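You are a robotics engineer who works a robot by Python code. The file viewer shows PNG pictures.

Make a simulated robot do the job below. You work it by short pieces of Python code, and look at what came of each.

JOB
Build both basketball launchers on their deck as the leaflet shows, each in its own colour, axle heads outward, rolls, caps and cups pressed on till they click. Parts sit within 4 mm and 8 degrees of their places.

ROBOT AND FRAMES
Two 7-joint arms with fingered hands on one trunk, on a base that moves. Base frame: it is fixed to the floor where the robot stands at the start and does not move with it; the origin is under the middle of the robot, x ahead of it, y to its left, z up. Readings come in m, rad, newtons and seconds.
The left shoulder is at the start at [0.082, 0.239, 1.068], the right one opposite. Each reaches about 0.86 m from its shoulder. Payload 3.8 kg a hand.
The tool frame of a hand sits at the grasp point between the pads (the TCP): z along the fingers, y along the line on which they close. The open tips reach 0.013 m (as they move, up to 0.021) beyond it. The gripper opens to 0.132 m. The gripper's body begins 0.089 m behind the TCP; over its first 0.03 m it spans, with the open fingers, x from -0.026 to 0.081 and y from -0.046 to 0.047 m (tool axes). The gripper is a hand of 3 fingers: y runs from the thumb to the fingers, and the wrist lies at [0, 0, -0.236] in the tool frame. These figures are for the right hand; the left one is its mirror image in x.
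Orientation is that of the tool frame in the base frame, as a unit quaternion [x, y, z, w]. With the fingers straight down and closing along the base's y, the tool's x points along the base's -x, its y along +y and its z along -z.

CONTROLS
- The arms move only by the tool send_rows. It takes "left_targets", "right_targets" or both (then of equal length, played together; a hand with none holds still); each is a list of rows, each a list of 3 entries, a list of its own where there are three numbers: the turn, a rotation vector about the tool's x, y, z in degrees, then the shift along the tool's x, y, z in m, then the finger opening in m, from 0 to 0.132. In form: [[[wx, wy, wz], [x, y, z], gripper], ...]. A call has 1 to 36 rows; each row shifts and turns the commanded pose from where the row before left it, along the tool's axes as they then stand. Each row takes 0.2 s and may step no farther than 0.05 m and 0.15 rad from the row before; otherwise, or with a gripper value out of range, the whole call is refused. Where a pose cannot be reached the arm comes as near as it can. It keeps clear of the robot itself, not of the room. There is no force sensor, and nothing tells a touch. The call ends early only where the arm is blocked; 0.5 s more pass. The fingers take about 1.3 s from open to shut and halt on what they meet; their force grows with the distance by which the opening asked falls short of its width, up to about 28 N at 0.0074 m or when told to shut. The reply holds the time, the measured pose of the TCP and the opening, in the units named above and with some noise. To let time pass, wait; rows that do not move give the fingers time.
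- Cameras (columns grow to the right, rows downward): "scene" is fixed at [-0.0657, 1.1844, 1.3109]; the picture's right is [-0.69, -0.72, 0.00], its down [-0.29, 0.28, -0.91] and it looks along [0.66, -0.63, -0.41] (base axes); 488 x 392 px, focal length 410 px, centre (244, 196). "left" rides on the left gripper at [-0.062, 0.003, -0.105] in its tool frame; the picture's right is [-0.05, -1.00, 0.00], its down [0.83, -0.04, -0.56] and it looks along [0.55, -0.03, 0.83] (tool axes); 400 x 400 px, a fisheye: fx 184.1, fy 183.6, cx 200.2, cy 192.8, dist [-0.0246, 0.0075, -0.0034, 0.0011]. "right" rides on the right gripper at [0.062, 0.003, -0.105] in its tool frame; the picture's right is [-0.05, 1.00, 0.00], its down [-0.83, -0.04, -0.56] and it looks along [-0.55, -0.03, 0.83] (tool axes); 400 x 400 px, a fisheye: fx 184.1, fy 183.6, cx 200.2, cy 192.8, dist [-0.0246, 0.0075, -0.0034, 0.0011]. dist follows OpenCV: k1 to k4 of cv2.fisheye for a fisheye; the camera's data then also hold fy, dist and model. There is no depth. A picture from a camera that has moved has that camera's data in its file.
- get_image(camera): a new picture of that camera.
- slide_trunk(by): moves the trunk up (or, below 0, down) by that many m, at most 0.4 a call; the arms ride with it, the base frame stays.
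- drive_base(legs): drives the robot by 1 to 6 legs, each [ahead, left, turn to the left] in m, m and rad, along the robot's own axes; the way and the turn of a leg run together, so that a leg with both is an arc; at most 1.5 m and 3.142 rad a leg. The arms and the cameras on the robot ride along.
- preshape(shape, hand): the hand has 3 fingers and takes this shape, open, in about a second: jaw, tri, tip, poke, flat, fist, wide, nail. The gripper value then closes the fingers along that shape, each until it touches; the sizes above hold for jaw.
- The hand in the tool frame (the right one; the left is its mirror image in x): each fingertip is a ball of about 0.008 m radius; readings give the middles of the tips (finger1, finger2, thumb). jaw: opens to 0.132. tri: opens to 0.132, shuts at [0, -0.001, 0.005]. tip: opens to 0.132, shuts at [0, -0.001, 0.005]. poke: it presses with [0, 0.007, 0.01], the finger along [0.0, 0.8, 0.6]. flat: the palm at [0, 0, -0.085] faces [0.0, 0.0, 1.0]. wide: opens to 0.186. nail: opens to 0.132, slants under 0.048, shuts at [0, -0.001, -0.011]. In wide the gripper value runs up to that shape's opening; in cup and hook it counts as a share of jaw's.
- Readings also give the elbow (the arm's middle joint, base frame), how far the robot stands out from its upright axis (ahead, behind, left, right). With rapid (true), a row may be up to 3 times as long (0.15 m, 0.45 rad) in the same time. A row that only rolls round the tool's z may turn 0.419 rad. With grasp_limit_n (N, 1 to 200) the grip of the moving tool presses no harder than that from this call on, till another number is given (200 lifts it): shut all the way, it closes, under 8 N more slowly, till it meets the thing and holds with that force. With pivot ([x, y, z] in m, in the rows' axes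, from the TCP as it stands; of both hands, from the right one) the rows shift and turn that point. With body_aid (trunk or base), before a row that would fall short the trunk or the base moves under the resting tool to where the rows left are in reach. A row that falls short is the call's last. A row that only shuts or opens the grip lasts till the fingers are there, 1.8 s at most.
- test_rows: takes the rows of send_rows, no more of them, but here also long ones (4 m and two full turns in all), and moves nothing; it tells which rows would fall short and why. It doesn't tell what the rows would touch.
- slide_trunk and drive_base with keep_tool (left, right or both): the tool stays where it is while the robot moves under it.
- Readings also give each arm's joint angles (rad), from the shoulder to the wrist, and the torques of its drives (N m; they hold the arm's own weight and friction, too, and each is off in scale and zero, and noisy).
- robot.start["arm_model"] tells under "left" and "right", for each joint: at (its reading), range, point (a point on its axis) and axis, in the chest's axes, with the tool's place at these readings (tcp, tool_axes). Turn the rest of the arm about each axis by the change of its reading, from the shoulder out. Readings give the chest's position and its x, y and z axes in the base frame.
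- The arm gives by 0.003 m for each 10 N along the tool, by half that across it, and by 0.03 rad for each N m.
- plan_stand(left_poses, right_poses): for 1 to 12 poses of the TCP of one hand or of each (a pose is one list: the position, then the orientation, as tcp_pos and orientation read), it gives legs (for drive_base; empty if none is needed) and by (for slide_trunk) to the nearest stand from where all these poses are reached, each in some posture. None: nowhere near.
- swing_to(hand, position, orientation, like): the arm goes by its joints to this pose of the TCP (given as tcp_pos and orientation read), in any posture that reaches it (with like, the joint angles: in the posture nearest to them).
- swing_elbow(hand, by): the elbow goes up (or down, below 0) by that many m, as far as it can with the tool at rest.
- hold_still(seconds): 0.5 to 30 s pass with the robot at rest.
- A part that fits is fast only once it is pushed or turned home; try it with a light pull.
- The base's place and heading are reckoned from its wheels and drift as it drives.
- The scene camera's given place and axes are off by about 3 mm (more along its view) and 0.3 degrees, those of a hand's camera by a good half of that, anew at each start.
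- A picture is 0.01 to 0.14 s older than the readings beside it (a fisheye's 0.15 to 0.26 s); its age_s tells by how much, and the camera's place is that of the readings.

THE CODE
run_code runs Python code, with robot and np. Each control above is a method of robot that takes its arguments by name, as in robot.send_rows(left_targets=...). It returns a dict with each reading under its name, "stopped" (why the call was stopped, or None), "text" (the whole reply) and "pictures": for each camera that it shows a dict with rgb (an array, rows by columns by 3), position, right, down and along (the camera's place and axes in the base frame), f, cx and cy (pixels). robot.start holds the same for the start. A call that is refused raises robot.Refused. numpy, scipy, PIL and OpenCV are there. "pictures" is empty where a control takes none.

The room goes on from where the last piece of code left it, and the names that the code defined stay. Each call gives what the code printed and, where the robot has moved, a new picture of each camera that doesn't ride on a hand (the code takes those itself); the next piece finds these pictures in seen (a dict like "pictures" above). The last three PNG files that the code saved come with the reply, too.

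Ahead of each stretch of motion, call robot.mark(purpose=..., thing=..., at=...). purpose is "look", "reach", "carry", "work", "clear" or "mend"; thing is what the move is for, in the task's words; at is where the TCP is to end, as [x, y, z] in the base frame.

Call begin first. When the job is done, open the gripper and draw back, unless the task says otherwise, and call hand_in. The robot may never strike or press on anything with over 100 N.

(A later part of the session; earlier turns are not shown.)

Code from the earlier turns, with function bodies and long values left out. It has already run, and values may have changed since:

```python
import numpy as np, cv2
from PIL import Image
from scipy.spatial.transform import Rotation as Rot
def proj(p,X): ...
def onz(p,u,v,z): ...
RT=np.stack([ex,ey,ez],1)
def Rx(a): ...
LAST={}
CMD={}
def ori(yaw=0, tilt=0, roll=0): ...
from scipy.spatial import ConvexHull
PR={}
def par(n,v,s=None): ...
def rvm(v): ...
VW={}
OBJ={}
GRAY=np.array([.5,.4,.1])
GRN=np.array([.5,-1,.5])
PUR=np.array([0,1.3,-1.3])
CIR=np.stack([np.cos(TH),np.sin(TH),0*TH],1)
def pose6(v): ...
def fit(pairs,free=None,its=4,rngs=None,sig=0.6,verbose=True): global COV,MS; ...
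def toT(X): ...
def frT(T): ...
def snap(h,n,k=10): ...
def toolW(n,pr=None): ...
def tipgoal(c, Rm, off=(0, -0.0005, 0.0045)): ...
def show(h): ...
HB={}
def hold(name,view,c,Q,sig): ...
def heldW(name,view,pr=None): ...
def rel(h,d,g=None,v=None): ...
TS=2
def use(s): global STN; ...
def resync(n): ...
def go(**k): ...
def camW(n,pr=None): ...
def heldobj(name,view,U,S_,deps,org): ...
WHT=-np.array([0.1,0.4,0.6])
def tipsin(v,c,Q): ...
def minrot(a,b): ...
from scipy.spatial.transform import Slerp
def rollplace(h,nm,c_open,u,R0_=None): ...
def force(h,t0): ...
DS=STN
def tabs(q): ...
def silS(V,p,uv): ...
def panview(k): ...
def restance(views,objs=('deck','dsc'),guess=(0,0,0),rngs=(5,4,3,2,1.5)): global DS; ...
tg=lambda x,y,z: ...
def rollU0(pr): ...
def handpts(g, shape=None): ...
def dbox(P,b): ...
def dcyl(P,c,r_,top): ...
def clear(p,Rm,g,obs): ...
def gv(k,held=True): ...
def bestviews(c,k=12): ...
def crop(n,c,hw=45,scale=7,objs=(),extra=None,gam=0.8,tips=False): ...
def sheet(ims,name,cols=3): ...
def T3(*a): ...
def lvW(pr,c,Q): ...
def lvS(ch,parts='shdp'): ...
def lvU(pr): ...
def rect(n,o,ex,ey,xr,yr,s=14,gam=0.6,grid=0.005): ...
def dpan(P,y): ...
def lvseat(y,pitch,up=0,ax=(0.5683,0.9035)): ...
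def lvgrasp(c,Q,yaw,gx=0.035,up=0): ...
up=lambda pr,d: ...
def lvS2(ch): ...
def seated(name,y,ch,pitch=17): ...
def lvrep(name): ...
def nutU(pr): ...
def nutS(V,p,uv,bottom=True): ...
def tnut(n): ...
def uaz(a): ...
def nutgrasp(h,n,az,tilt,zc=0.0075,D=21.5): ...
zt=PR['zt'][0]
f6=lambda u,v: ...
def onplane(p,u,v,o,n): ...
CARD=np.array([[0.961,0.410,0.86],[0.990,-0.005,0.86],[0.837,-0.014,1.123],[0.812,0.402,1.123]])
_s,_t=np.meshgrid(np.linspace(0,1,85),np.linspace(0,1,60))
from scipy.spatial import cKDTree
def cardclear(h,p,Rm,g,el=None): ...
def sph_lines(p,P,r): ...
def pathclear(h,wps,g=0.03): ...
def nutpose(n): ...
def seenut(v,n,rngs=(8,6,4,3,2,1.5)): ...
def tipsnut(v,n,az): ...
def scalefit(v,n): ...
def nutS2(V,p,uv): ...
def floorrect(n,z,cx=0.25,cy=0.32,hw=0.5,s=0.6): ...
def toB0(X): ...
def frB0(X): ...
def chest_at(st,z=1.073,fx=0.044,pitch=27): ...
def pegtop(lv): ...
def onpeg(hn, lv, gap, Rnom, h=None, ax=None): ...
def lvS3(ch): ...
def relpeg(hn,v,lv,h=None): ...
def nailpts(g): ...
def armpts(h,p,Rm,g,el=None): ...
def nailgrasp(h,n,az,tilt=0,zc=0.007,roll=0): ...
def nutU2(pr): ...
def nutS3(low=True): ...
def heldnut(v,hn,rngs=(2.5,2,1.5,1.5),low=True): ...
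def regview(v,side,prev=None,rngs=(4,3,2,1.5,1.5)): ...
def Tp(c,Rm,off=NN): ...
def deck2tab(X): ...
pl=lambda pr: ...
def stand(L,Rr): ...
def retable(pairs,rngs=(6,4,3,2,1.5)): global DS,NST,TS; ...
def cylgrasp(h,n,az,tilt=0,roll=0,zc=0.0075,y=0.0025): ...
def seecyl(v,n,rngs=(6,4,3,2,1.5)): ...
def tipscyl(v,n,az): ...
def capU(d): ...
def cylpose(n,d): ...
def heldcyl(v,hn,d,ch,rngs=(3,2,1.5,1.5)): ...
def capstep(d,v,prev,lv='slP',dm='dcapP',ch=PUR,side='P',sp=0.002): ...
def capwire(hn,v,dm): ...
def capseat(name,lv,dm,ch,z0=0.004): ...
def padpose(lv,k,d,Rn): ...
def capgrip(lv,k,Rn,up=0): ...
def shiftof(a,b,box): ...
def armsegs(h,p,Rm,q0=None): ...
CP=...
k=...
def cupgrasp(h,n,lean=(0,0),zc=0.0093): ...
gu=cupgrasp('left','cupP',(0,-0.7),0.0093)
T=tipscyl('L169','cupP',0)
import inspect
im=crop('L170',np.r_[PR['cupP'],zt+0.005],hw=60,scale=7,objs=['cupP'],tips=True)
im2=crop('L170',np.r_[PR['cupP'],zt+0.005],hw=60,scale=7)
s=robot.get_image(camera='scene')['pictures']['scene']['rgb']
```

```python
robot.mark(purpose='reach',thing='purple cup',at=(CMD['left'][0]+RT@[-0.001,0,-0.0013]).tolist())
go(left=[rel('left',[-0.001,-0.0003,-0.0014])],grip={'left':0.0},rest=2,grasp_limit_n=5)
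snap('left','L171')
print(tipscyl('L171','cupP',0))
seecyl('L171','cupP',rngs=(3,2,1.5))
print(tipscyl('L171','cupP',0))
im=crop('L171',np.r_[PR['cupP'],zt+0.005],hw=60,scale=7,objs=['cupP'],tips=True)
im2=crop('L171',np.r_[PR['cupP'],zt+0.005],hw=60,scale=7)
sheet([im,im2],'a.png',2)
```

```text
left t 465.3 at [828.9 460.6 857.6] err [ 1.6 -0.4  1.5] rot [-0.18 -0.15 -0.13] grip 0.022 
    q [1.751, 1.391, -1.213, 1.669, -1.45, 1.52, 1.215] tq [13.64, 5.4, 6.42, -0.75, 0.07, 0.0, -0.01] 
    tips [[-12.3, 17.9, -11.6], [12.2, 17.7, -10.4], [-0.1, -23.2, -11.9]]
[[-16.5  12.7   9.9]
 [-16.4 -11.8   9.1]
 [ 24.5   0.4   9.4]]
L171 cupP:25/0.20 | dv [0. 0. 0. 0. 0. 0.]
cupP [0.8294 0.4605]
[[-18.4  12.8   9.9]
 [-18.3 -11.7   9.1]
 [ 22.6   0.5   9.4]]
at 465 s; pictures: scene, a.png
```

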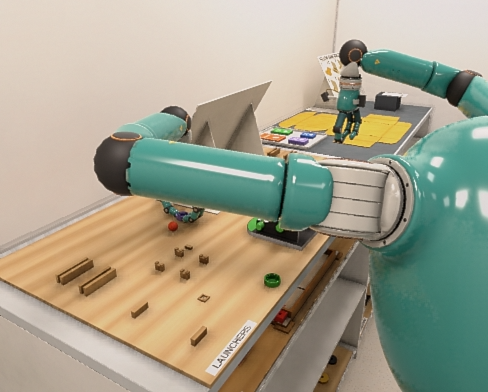

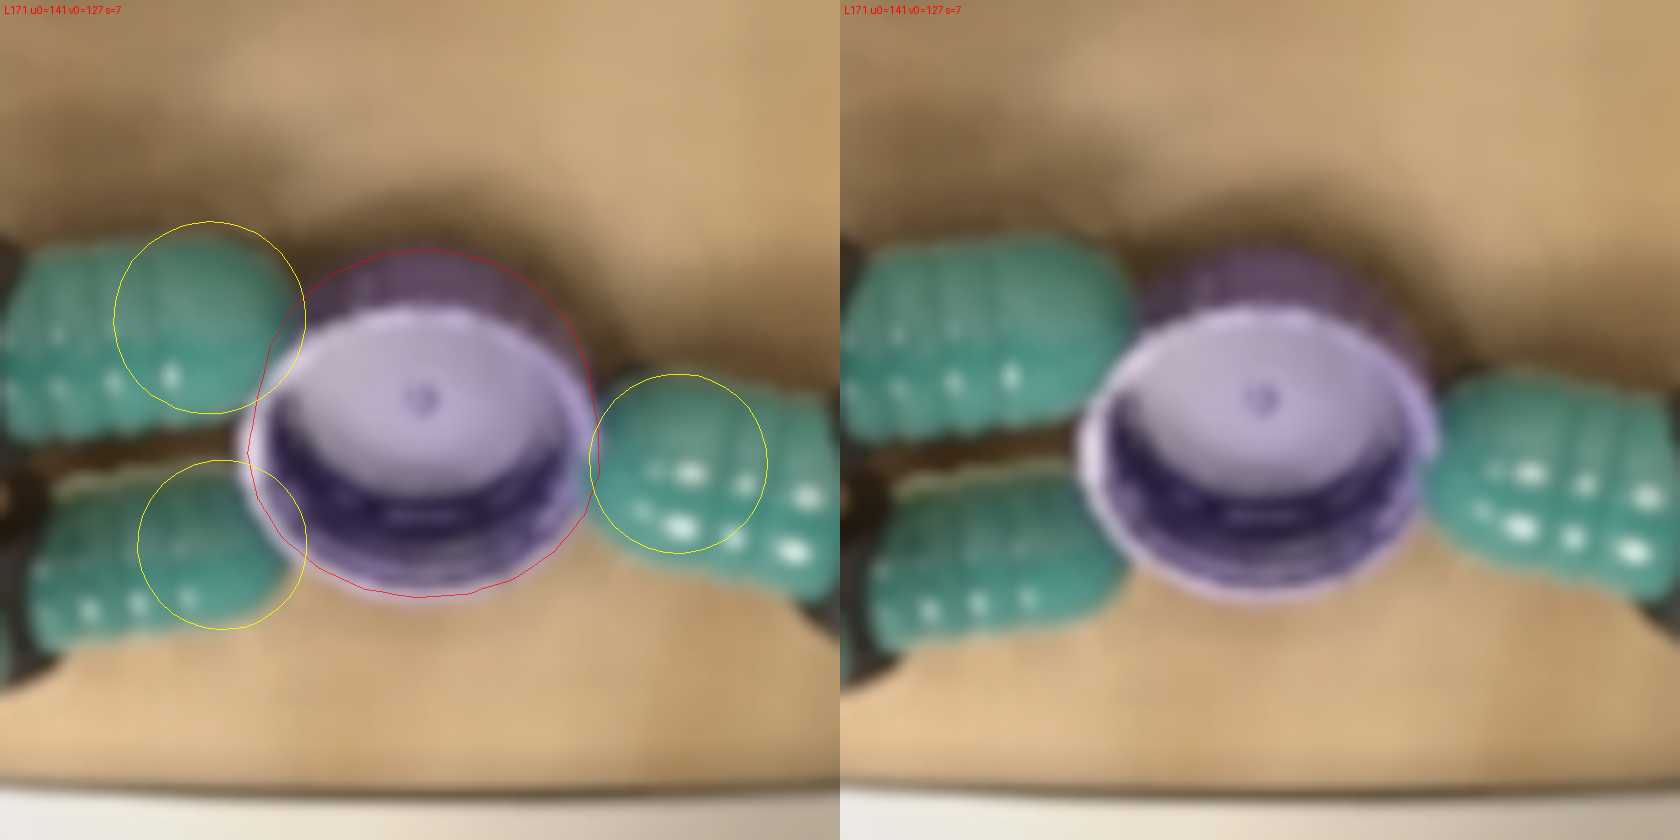

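```python
print(list(VW.keys())[-45:])
use(DS)
c,Q=pose6(PR['slP']);dP=c+Q@[-PR['lvd'][7],0,0]
c2,Q2=pose6(PR['slG']);dG=c2+Q2@[-PR['lvd'][7],0,0]
ims=[]
for v in list(VW.keys())[-60:]:
    if VW[v]['cam']=='scene': continue
    p=camW(v)
    for d,nm in((dP,'P'),(dG,'G')):
        dist=np.linalg.norm(d-p['position']);uv=proj(p,d)
        if dist<0.16 and np.linalg.norm(uv-200)<130: print(v,nm,round(dist,3),np.round(uv))
use(TS)
import os;print([f for f in os.listdir('.') if f.endswith('.png')])
```

```text
['L129', 'L130', 'L131', 'L132', 'L133', 'L134', 'L135', 'L136', 'L137', 'L138', 'L139', 'L140', 'L141', 'L142', 'L143', 'S143', 'L144', 'L145', 'L146', 'L147', 'L148', 'L149', 'L150', 'L151', 'R151', 'L152', 'L153', 'L154', 'L155', 'L156', 'L157', 'L158', 'L159', 'L160', 'L161', 'L162', 'L163', 'L164', 'L165', 'L166', 'L167', 'L168', 'L169', 'L170', 'L171']
['left0.png', 'r.png', 'a.png', 'c2.png', 'c.png', 'o1.png', 'd.png', 'right0.png', 'l.png', 'scene0.png', 'card.png', 'c1.png', 'o2.png', 'b.png']
at 465 s; pictures: none, as the robot has not moved
```

```python
use(DS)
out=[]
for v in list(VW.keys())[-90:]:
    if VW[v]['cam']=='scene': continue
    p=camW(v)
    for d,nm in((dP,'P'),(dG,'G')):
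        dist=np.linalg.norm(d-p['position']);uv=proj(p,d)
        if dist<0.2 and np.linalg.norm(uv-200)<170: out.append((v,nm,round(float(dist),3),np.round(uv).tolist()))
print(out)
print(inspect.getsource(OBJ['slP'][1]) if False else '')
ims=[crop(v,dP if nm=='P' else dG,hw=30,scale=9) for v,nm,_,_ in out[::max(1,len(out)//6)][:6]]
if ims: sheet(ims,'a.png',3)
use(TS)
Image.open('card.png').save('b.png')
```

```text
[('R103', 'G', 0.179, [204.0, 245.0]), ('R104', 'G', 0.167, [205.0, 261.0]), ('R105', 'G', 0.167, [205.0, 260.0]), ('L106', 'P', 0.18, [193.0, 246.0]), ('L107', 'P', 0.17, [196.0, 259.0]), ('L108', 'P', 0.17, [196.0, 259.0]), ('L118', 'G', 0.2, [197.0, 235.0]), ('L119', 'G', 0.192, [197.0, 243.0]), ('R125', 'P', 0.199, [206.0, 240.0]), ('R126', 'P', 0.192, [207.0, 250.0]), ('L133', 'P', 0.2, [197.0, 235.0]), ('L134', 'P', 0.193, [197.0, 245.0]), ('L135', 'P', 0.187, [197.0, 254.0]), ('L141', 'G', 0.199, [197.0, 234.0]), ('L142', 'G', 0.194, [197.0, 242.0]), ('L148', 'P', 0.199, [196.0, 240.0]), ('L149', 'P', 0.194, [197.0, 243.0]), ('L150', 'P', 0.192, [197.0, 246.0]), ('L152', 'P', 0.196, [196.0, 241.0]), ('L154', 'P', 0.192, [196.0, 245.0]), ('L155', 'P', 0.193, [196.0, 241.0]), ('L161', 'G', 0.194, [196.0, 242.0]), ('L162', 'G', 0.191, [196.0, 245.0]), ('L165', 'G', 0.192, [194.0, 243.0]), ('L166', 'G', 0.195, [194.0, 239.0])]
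at 465 s; pictures: a.png, b.png
```

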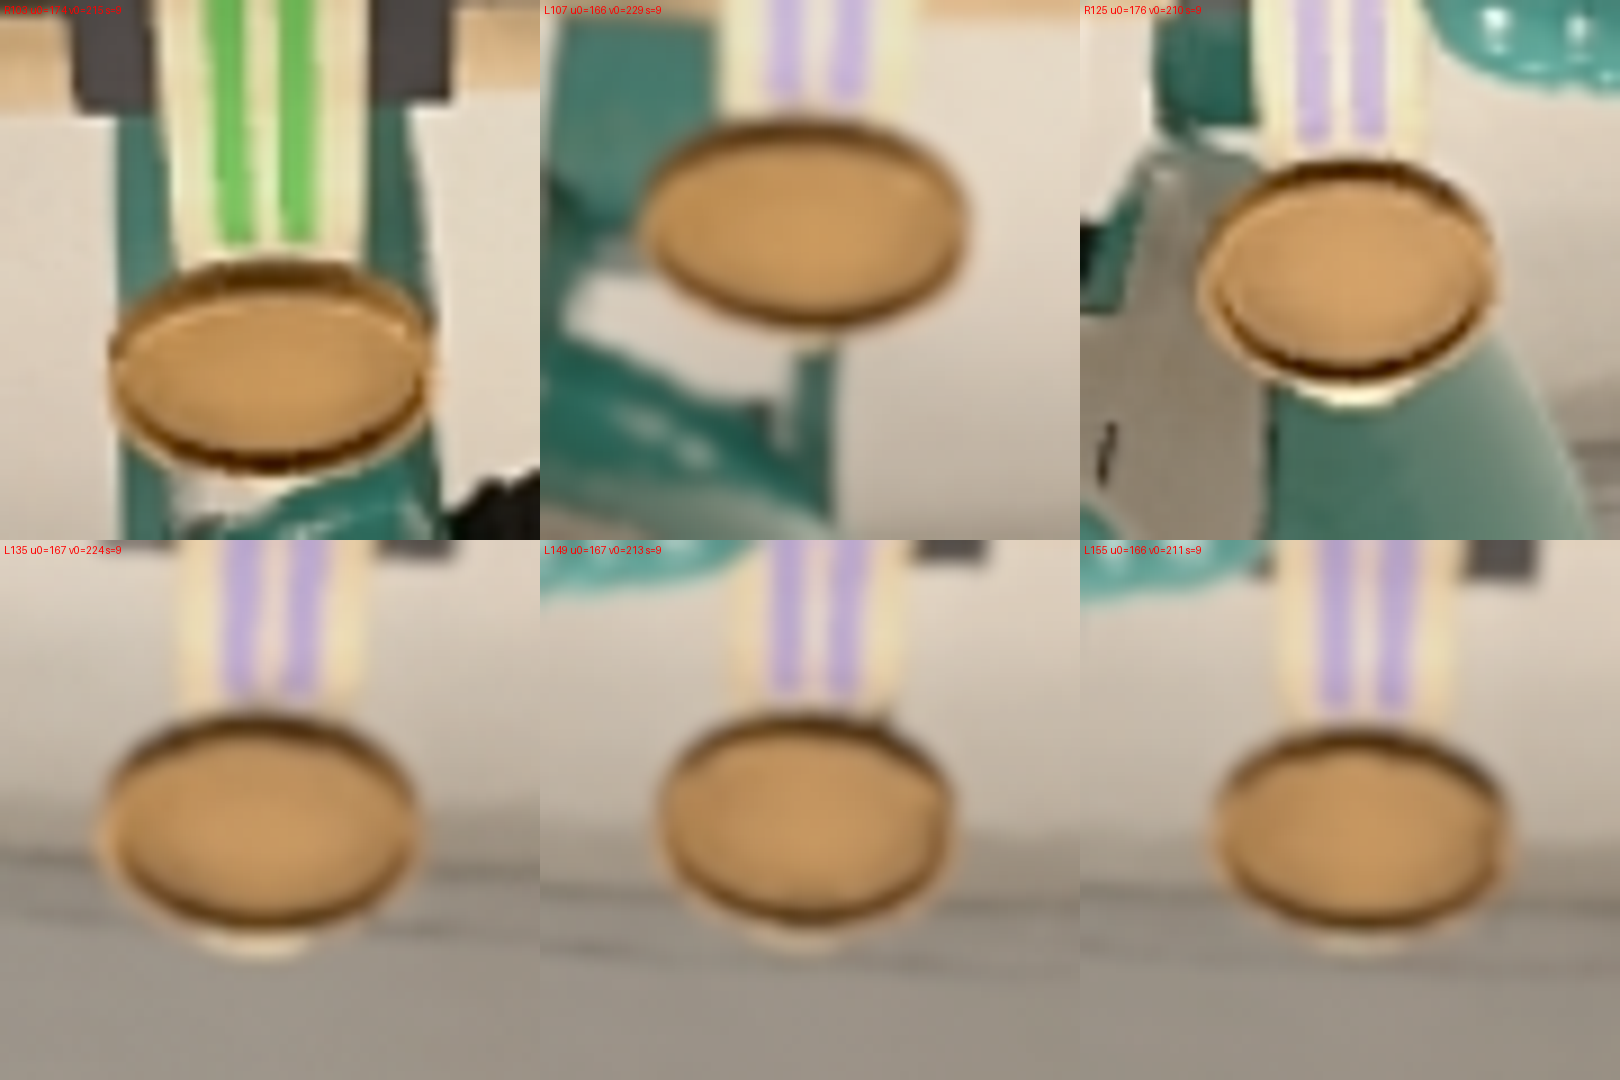

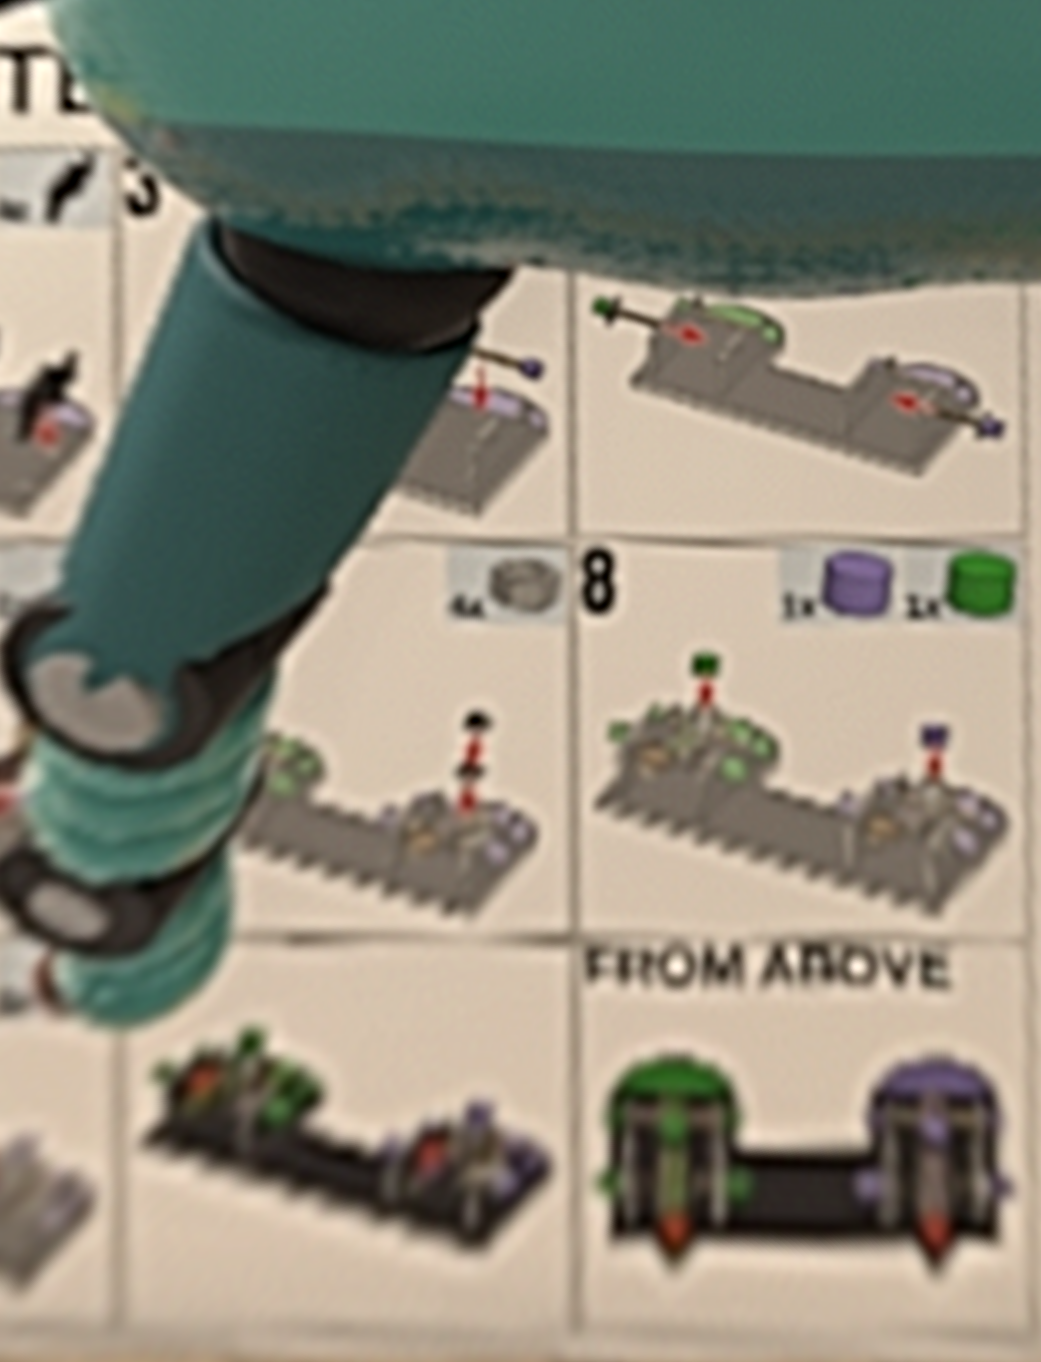

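```python
par('dcu2',[0.0158,0.0148,0.012,0.0138],[0.002,0.002,0.004,0.002])  # r top, r bottom, h, r inner
par('cupP0',[0.8275,0.4605],0.004)
def cupU(pr):
    r1,r0,h,ri=pr['dcu2'];return np.vstack([CIR*r1,CIR*r0-[0,0,h],CIR*ri,[[0,0,-h/2]],[[0,0,0]]])
def cupS(ch):
    def S_(V,p,uv):
        h=ConvexHull(uv[:40]).vertices;out=[(h[i],h[(i+1)%len(h)],60,ch) for i in range(len(h))]
        hs=set(h.tolist());out+=[(i,(i+1)%20,61,np.array(GRAY)) for i in range(20) if i not in hs and (i+1)%20 not in hs]
        return out
    S_.chroma=True;return S_
OBJ['cupP0']=(['cupP0','dcu2'],lambda pr:cupU(pr)+np.r_[pr['cupP0'],zt+pr['dcu2'][2]],cupS(PUR))
vs=['L167','L168','L169','L170']
for v in vs: print(v,np.round(toolW(v)[0],4))
sheet([crop(v,np.r_[PR['cupP0'],zt+0.005],hw=36,scale=8,objs=['cupP0']) for v in vs],'a.png',3)
```

```text
L167 [0.6209 0.3954 0.9477]
L168 [0.8285 0.463  0.8773]
L169 [0.8286 0.4609 0.8588]
L170 [0.8286 0.4609 0.8588]
at 465 s; pictures: a.png
```

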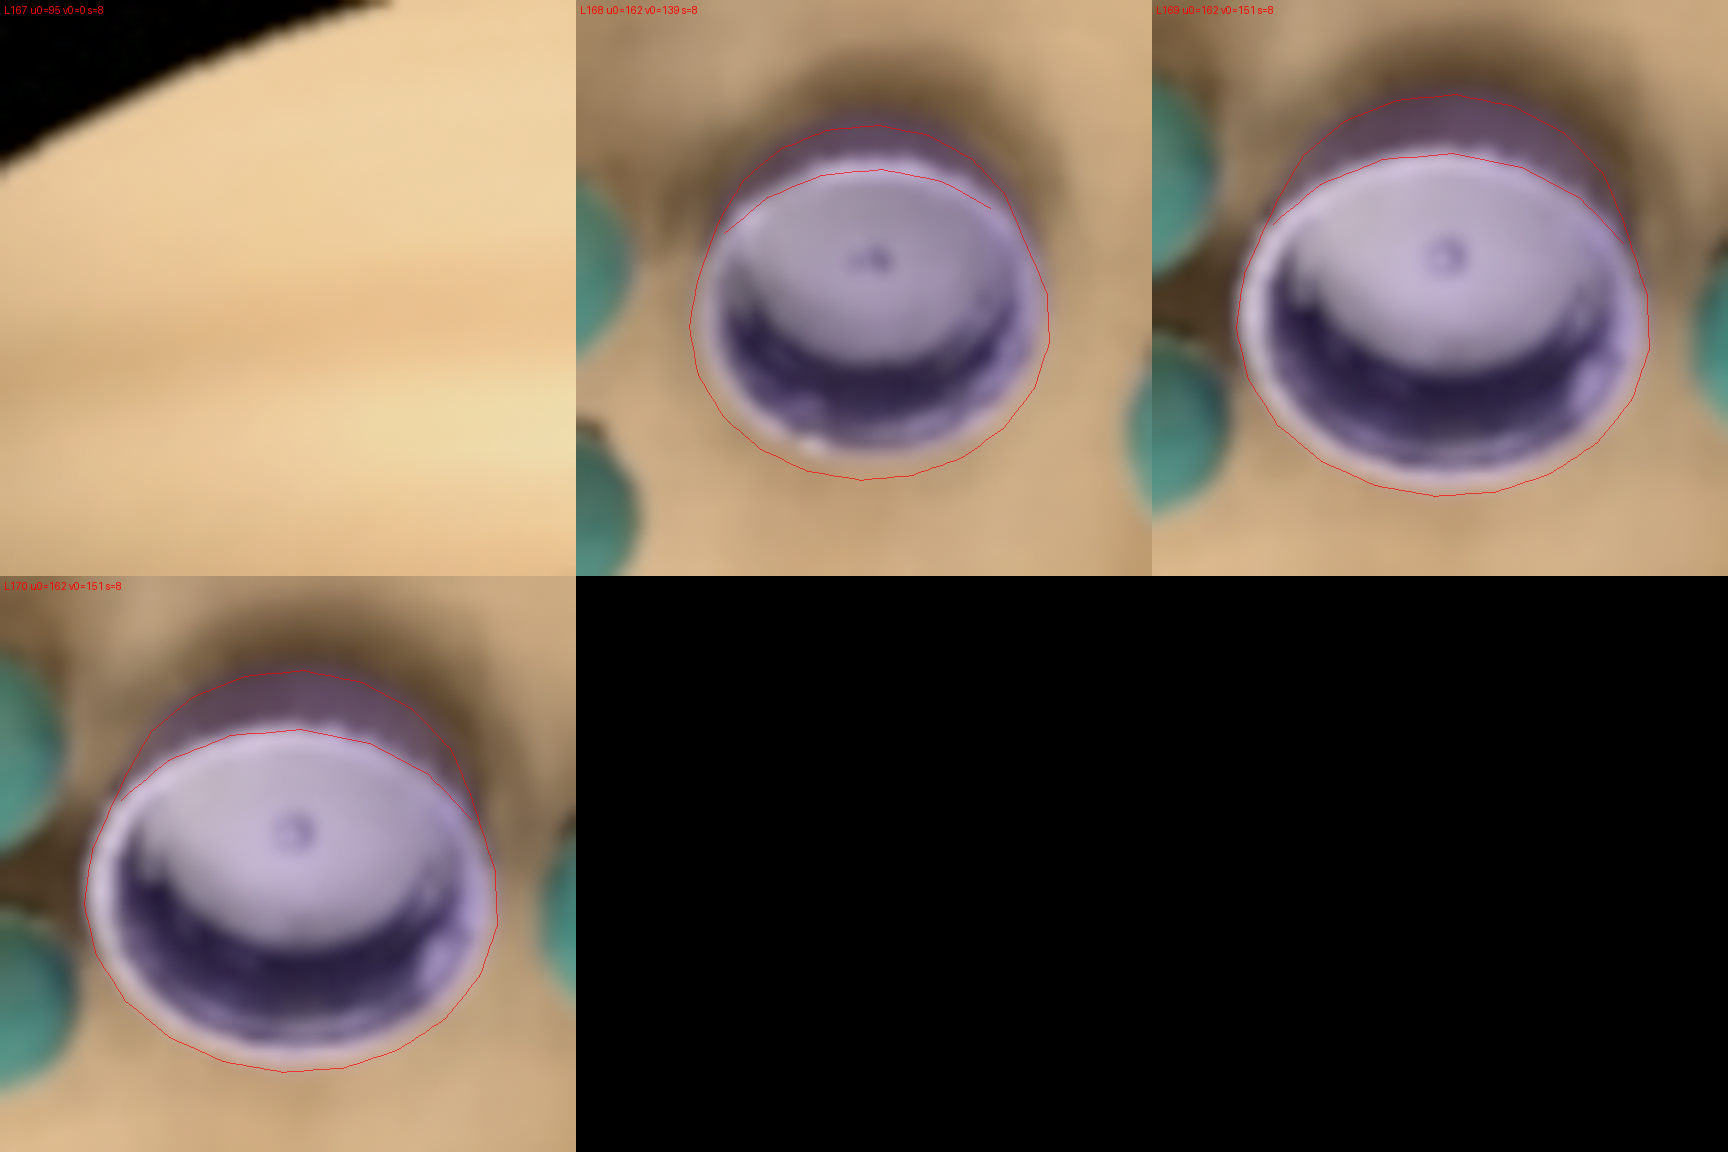

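```python
fit([(v,'cupP0') for v in ['L168','L169','L170']],free=lambda n:n in('cupP0','dcu2','v_L168','v_L169','v_L170'),its=5,rngs=[3,2.5,2,1.5,1.5])
print(np.round(PR['dcu2']*1000,2),np.round(COV['dcu2']*1000,2),np.round(PR['cupP0'],4))
sheet([crop(v,np.r_[PR['cupP0'],zt+0.005],hw=36,scale=8,objs=['cupP0']) for v in ['L168','L169','L171']],'a.png',3)
hold('hc','L171',np.r_[PR['cupP'],zt+PR['dcu2'][2]],np.eye(3),[0.001,0.001,0.001,0.03,0.03,0.001])
def heldcup(v,hn,ch,rngs=(3,2,1.5,1.5)):
    o=heldobj(hn,v,cupU,cupS(ch),['dcu2'],np.zeros(3))
    fit([(v,o)],free=lambda m:m==hn,its=len(rngs),rngs=rngs)
    Qh=HB[hn]@rvm(PR[hn][3:]);print(hn,np.round(PR[hn][:3]*1000,1),'axis in tool',np.round(np.degrees(Qh[:2,2]),1),np.round(COV[hn]*1000,1),tipsin(v,*heldW(hn,v)).tolist());return o
o=heldcup('L171','hc',PUR)
def dishpose(lv):
    c,Q=pose6(PR[lv]);return c+Q@[-PR['lvd'][7],PR['lvd'][12],0],Q
def ondish(hn,lv,z,Rnom,ax=None):
    # underside of held cup at height z over the plank top
    t,Q=dishpose(lv);h=PR['dcu2'][2];Qh=HB[hn]@rvm(PR[hn][3:]);Rn=RT.T@Rnom
    Rm=minrot(Rn@(Qh[:,2] if ax is None else ax),Q[:,2])@Rn
    return frT(t+Q[:,2]*(z+h)-Rm@PR[hn][:3]),RT@Rm
Rn=ori(90,0,0)
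use(DS);pD,RD=ondish('hc','slP',0.022,ori(90));use(TS)
print(toT(pD))
w1=rel('left',[0,0.002,0.012],v=0.008);w2=rel('left',[-0.04,0.02,0.06])
w3=(frT([0.70,0.46,0.965]),Slerp([0,1],Rot.from_matrix(np.array([CMD['left'][1],RD])))(0.25).as_matrix(),None)
w4=(pD+[0,0,0.012],RD,None)
WP=[w1,w2,w3,w4,(pD,RD,None)]
pathclear('left',WP,0.022);go(left=WP,test=True)
```

```text
L168 cupP0:57/0.27 | dv [-0.  -0.2  0.3 -0.4 -0.1 -0. ]
L169 cupP0:64/0.21 | dv [ 0.   0.1 -0.2  0.1  0.   0. ]
L170 cupP0:63/0.22 | dv [ 0.   0.1 -0.2  0.2  0.   0. ]
[14.52 15.27 12.96 13.8 ] [0.1  0.2  0.41 2.  ] [0.8275 0.4611]
L171 hc@L171:35/0.12 | dv [0. 0. 0. 0. 0. 0.]
hc [  0.2  -0.2 -14.9] axis in tool [0.9 1.5] [ 0.3  0.2  0.5 12.2 20.5  1. ] [[-18.1, 12.5, -3.0], [-18.0, -12.0, -3.9], [22.9, 0.2, -3.6]]
[0.5275 0.1905 0.9414]
left card clearance/part/elbow z [(10.4, 63, 1.104), (15.2, 63, 1.112), (36.2, 60, 1.134), (73.0, 59, 1.135), (82.8, 77, 1.129)]
19 rows: ['every row is in reach']
at 465 s; pictures: scene, a.png
```

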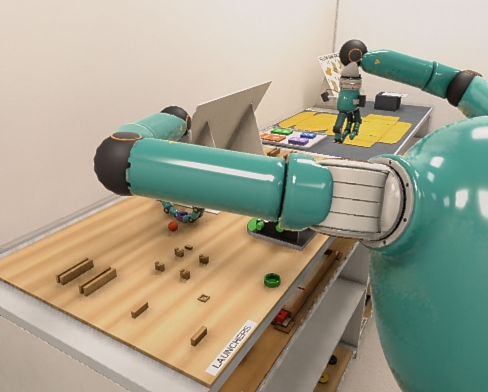

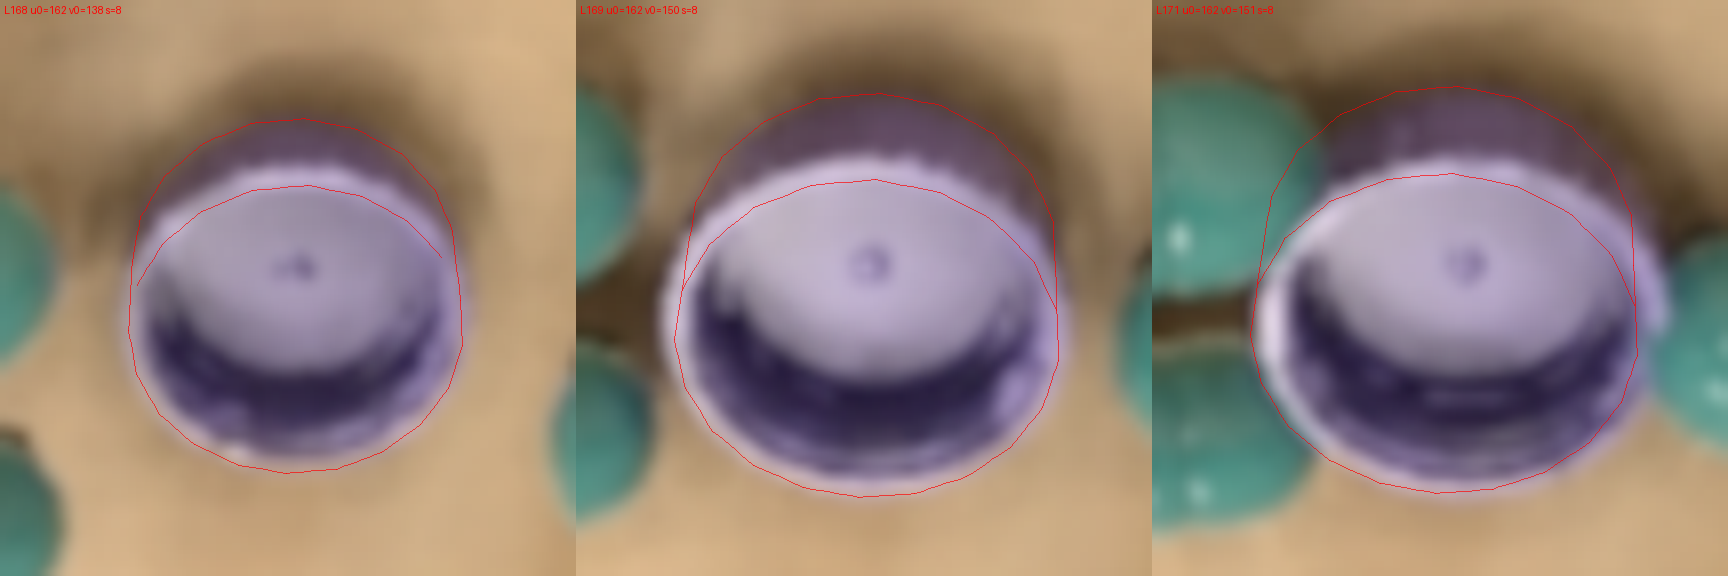

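```python
def cupS(ch):
    def S_(V,p,uv):
        h=ConvexHull(uv[:40]).vertices;out=[(h[i],h[(i+1)%len(h)],60,ch) for i in range(len(h))]
        hs=set(h.tolist());out+=[(i,(i+1)%20,61,-np.array(GRAY)) for i in range(20) if i not in hs and (i+1)%20 not in hs]
        return out
    S_.chroma=True;return S_
par('dcu2',[0.0158,0.0148,0.012,0.0138],[0.002,0.002,0.004,0.002]);par('cupP0',[0.8275,0.4605],0.004)
for v in ['L168','L169','L170']: PR['v_'+v][:]=0
OBJ['cupP0']=(['cupP0','dcu2'],lambda pr:cupU(pr)+np.r_[pr['cupP0'],zt+pr['dcu2'][2]],cupS(PUR))
fit([(v,'cupP0') for v in ['L168','L169','L170']],free=lambda n:n in('cupP0','dcu2','v_L168','v_L169','v_L170'),its=5,rngs=[3,2.5,2,1.5,1.5])
print(np.round(PR['dcu2']*1000,2),np.round(COV['dcu2']*1000,2),np.round(PR['cupP0'],4))
hold('hc','L171',np.r_[PR['cupP'],zt+PR['dcu2'][2]],np.eye(3),[0.001,0.001,0.001,0.03,0.03,0.001])
o=heldcup('L171','hc',PUR)
sheet([crop(v,np.r_[PR['cupP0'],zt+0.005],hw=36,scale=8,objs=[x]) for v,x in [('L168','cupP0'),('L169','cupP0'),('L171',o)]],'a.png',3)
```

```text
L168 cupP0:58/0.17 | dv [ 0.  -0.3  0.4 -0.3 -0.1 -0. ]
L169 cupP0:65/0.14 | dv [-0.   0.1 -0.2  0.1 -0.   0. ]
L170 cupP0:65/0.15 | dv [ 0.   0.1 -0.2  0.1 -0.   0. ]
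[15.4  14.78 12.06 13.8 ] [0.1  0.23 0.48 2.  ] [0.8274 0.4616]
L171 hc@L171:37/0.14 | dv [0. 0. 0. 0. 0. 0.]
hc [ -0.5  -0.2 -14.5] axis in tool [0.4 1.2] [ 0.3  0.2  0.5 12.2 19.3  1. ] [[-18.1, 11.9, -2.6], [-18.0, -12.7, -3.6], [22.9, -0.5, -3.1]]
at 465 s; pictures: a.png
```

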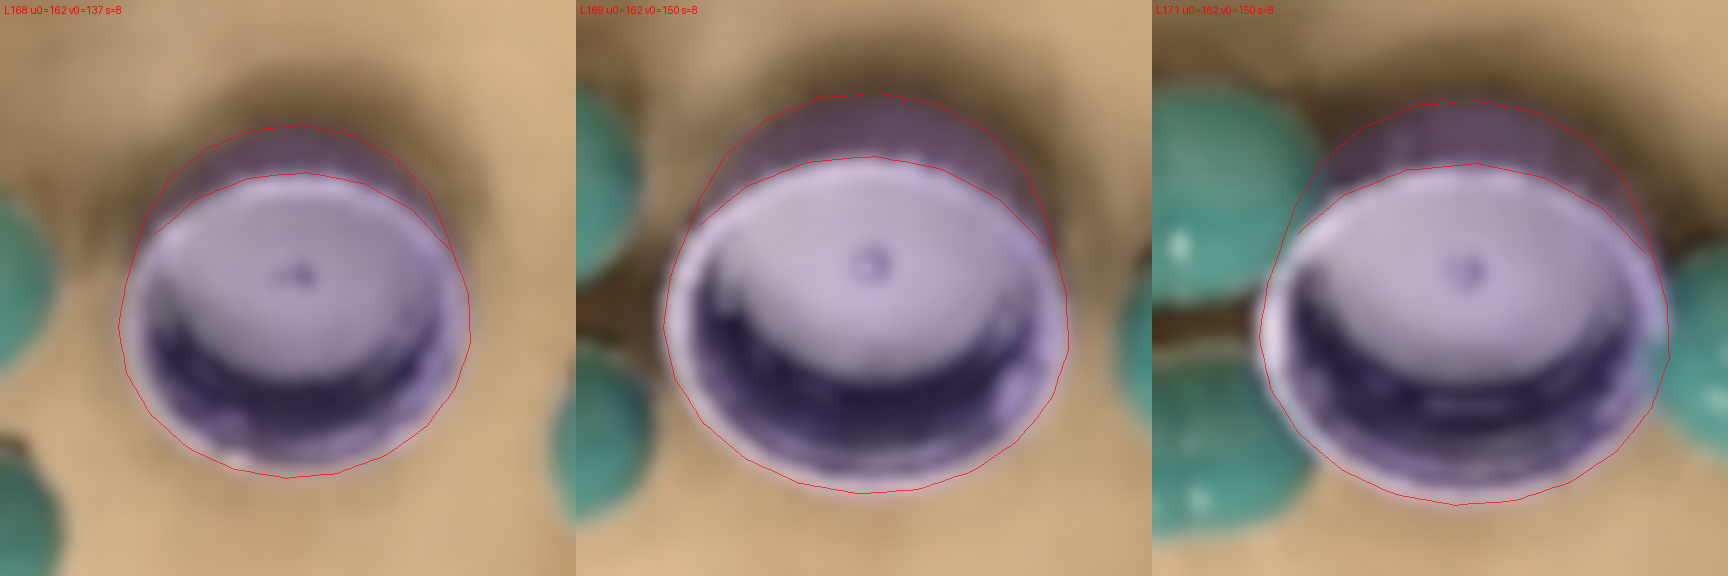

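```python
use(DS);pD,RD=ondish('hc','slP',0.024,ori(90));pE,_=ondish('hc','slP',0.007,ori(90));use(TS)
w1=rel('left',[0,0.002,0.012],v=0.008);w2=rel('left',[-0.04,0.02,0.06])
w3=(frT([0.70,0.46,0.965]),Slerp([0,1],Rot.from_matrix(np.array([CMD['left'][1],RD])))(0.25).as_matrix(),None)
w4=(pD+[0,0,0.014],RD,None)
WP=[w1,w2,w3,w4,(pD,RD,None,0.01)]
robot.mark(purpose='carry',thing='purple cup',at=pE.tolist())
go(left=WP,rest=3)
use(DS);snap('left','L172');regview('L172','P')
o=heldcup('L172','hc',PUR)
Image.fromarray(VW['L172']['p']['rgb']).resize((1000,1000),Image.BICUBIC).save('b.png')
crop('L172',dishpose('slP')[0],hw=80,scale=7,objs=[o,'slPn','kP','qPo','qPi']).save('a.png')
```

```text
left t 469.8 at [528.6 189.3 945. ] err [ 0.7 -0.5  2.2] rot [-0.26  0.08 -0.25] grip 0.0216 
    q [2.105, 0.597, -1.196, 1.569, -1.183, 1.592, 1.969] tq [17.42, 4.37, 6.26, -0.71, 0.3, -0.13, 0.01] 
    tips [[-11.5, 17.8, -10.1], [12.2, 17.7, -10.4], [0.3, -21.6, -11.5]]
L172 deck:69/0.23 dsc:36/0.32 qPo:8/0.42 qPi:86/0.18 | dv [ 0.  -2.1 -1.5  3.5  5.2  0.6]
L172 hc@L172:41/0.14 | dv [ 0.  -2.1 -1.5  3.5  5.2  0.6]
hc [ -0.7  -0.3 -14.6] axis in tool [0.5 1.2] [ 0.3  0.2  0.6 11.6 17.2  1. ] [[-18.2, 10.8, -4.3], [-18.1, -12.9, -3.7], [21.2, -1.1, -3.6]]
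at 470 s; pictures: scene, b.png, a.png
```

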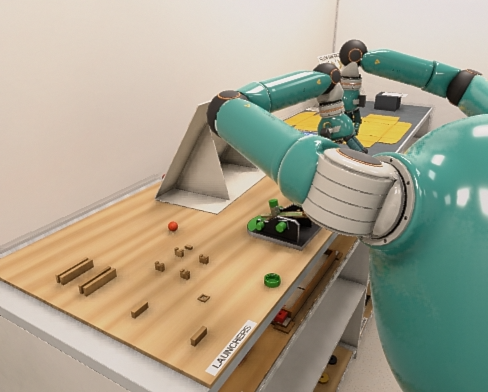

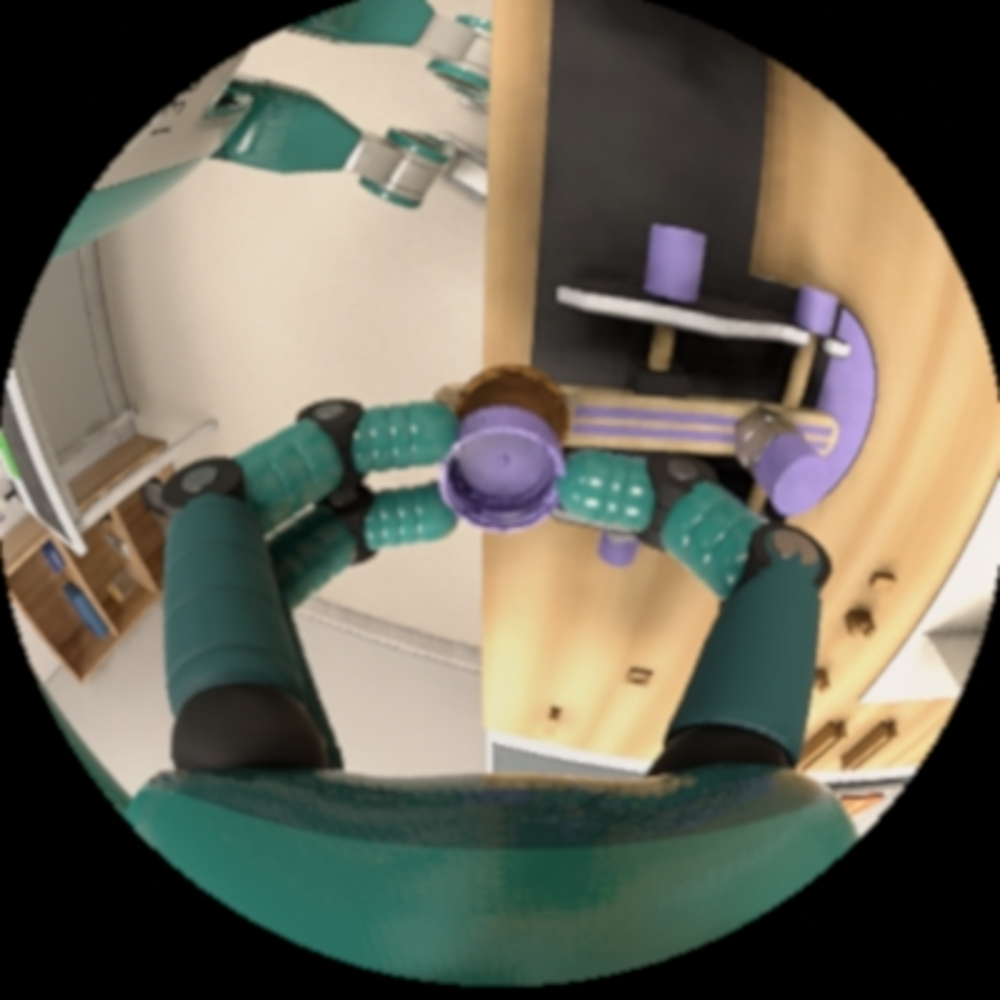

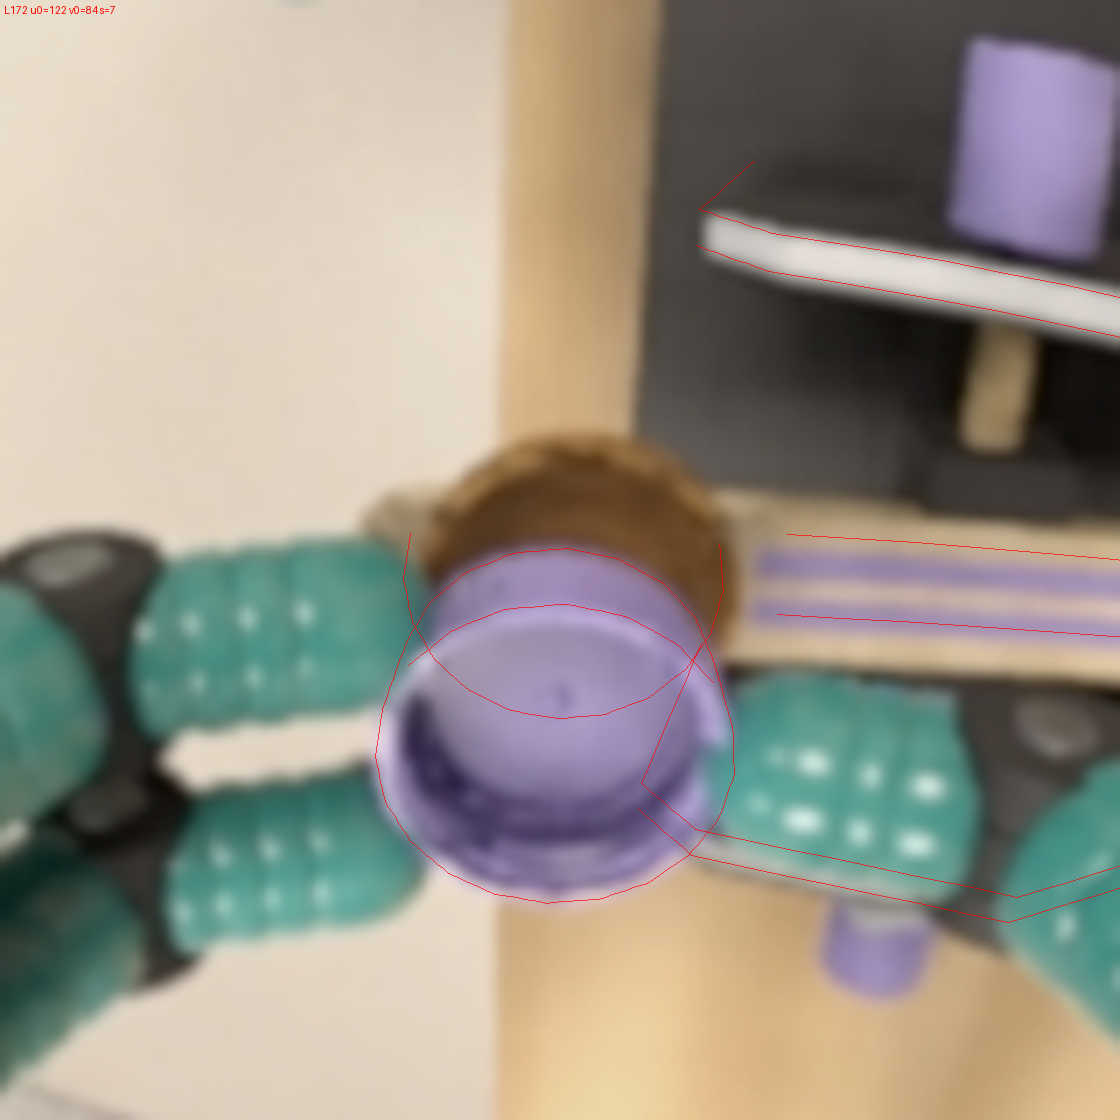

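```python
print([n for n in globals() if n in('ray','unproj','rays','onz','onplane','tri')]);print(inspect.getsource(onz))
im=crop('L172',dishpose('slP')[0],hw=40,scale=11,gam=0.65)
im2=crop('L172',pose6(PR['slP'])[0],hw=88,scale=5,objs=['slPn','kP'],gam=0.65)
sheet([im,im2],'a.png',2)
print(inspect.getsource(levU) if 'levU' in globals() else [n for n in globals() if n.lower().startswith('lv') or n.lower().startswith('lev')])
```

```text
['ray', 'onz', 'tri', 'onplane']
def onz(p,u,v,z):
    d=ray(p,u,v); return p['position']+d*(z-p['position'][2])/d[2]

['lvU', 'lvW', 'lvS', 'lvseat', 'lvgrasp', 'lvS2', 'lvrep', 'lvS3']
at 470 s; pictures: a.png
```

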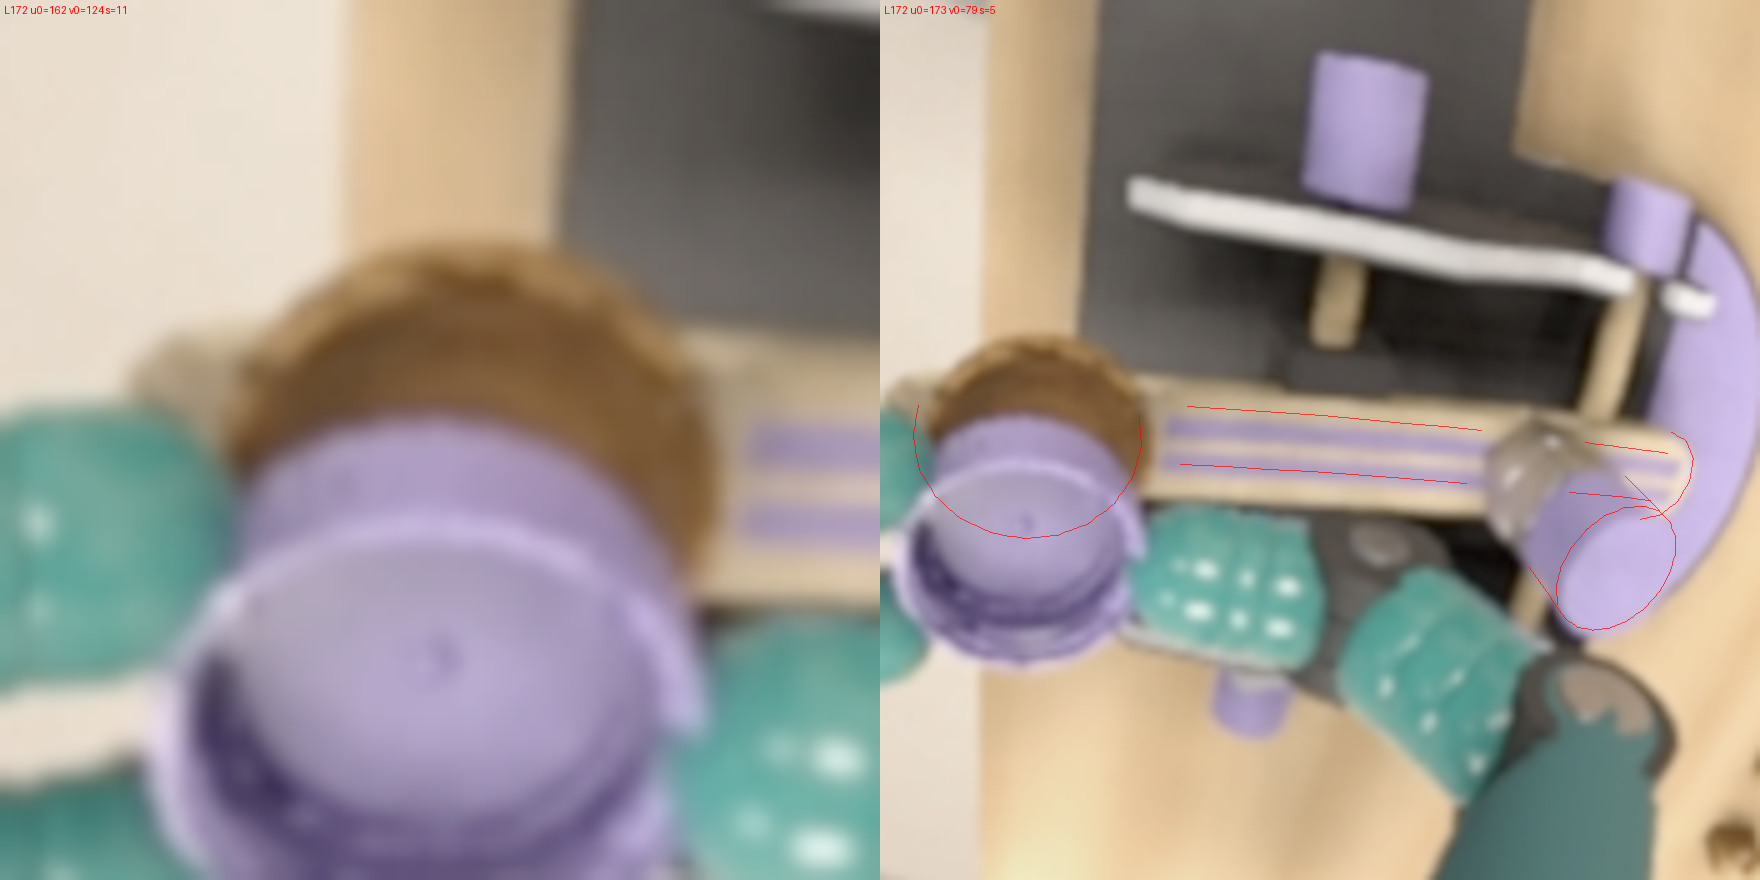

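```python
par('dsh',[0.045,0.0169,0.0155,0.0040,0.0],[0.002,0.001,0.001,0.0015,0.0003])  # x, r out, r in, rim height, y
def dishV(lv):
    def V(pr):
        c,Q=pose6(pr[lv]);x,ro,ri,hh,y=pr['dsh'];U=np.vstack([CIR*ro+[0,0,hh],CIR*ro,CIR*ri+[0,0,hh],[[0,0,hh]],[[0,0,hh/2]]])+[-x,y,0]
        return U@Q.T+c
    return V
BRN=np.array([1.0,0.0,-1.0])
def dishS(V,p,uv):
    d=p['position']-V[60];n=np.cross(V[0]-V[60],V[5]-V[60]);n/=np.linalg.norm(n);d-=n*(d@n);d/=np.linalg.norm(d)
    cs=[((V[i]+V[(i+1)%20])/2-V[60])@d/0.0167 for i in range(20)]
    h=ConvexHull(uv[:40]).vertices
    out=[]
    for i in range(len(h)):
        a,b=h[i],h[(i+1)%len(h)]
        if ((V[a]+V[b])/2-V[61])@d/0.0167>-0.1: out.append((a,b,61,-BRN))
    return out
dishS.chroma=True
OBJ['dshP']=(['slP','dsh'],dishV('slP'),dishS);OBJ['dshG']=(['slG','dsh'],dishV('slG'),dishS)
def dishwire(lv):
    V=dishV(lv)(PR);return [V[list(range(20))+[0]],V[list(range(40,60))+[40]]]
crop('L172',dishpose('slP')[0],hw=40,scale=11,gam=0.65,objs=['dshP'],extra=dishwire('slP')).save('a.png')
```

```text
at 470 s; pictures: a.png
```

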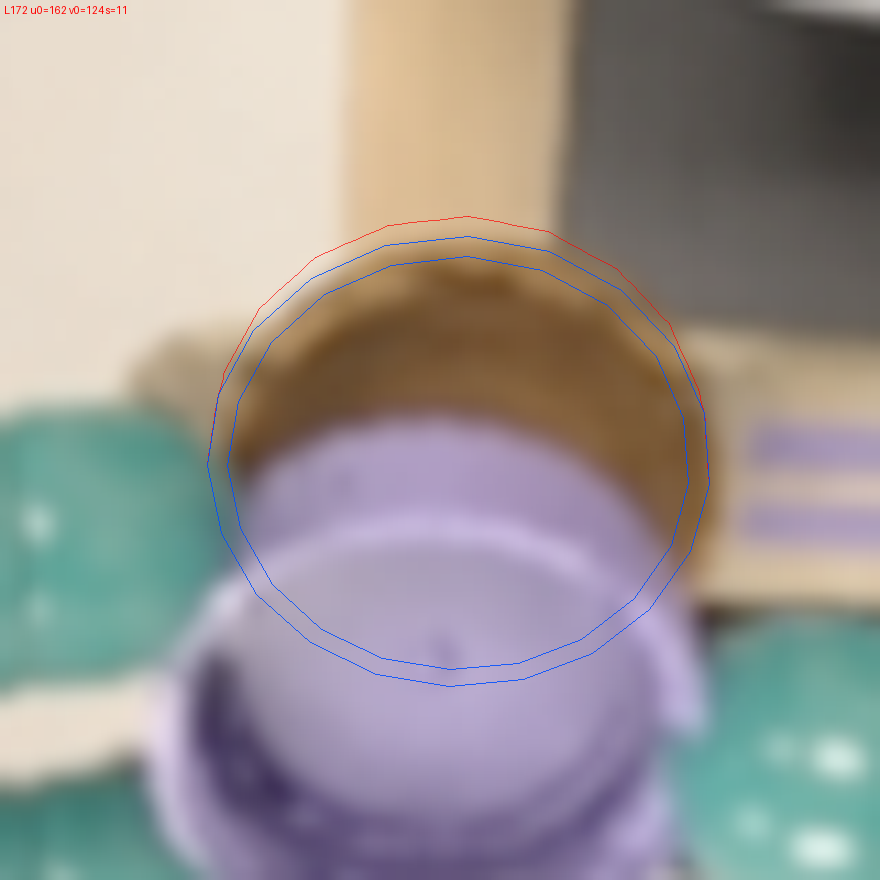

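```python
BRN=np.array([0.75,0,-1.5])
def lvSs(ch):
    b=lvS(ch,'s')
    def f(V,p,uv): return b(V,p,uv)+[(i,i+1,130,WHT) for i in range(6)]
    return f
OBJ['slPs']=(OBJ['slPn'][0],OBJ['slPn'][1],lvSs(PUR));OBJ['slGs']=(OBJ['slGn'][0],OBJ['slGn'][1],lvSs(GRN))
slP_old=PR['slP'].copy()
par('slP',PR['slP'],[0.001,0.002,0.0004,0.01,0.006,0.02])
PR['slP'][1]-=0.0014
fit([('L172',x) for x in['slPs','dshP','kP']],free=lambda n:n in('slP','dsh'),its=5,rngs=[2.5,2,2,1.5,1.5])
lvrep('slP');print(np.round(PR['dsh']*1000,1),np.round(COV['dsh']*1000,1),np.round(COV['slP']*1000,1))
im=crop('L172',dishpose('slP')[0],hw=40,scale=11,gam=0.65,objs=['dshP',o],extra=dishwire('slP'))
im2=crop('L172',pose6(PR['slP'])[0],hw=88,scale=5,objs=['slPn','kP','sxP','srP','sbP','qPi','deck'],gam=0.65)
sheet([im,im2],'a.png',2)
```

```text
L172 slPs:56/0.19 dshP:22/0.16 kP:19/0.17 | dv [ 0.  -2.1 -1.5  3.5  5.2  0.6]
slP axle pt [0.5692 0.184  0.9027] angles [ 0.9 15.4  1.6] peg top [0.6161 0.1849 0.9284] dish [0.527  0.1825 0.9221]
[45.3 17.6 15.5  4.1 -0. ] [0.3 0.2 1.  1.5 0.2] [0.3 0.2 0.4 6.3 5.  4. ]
at 470 s; pictures: a.png
```

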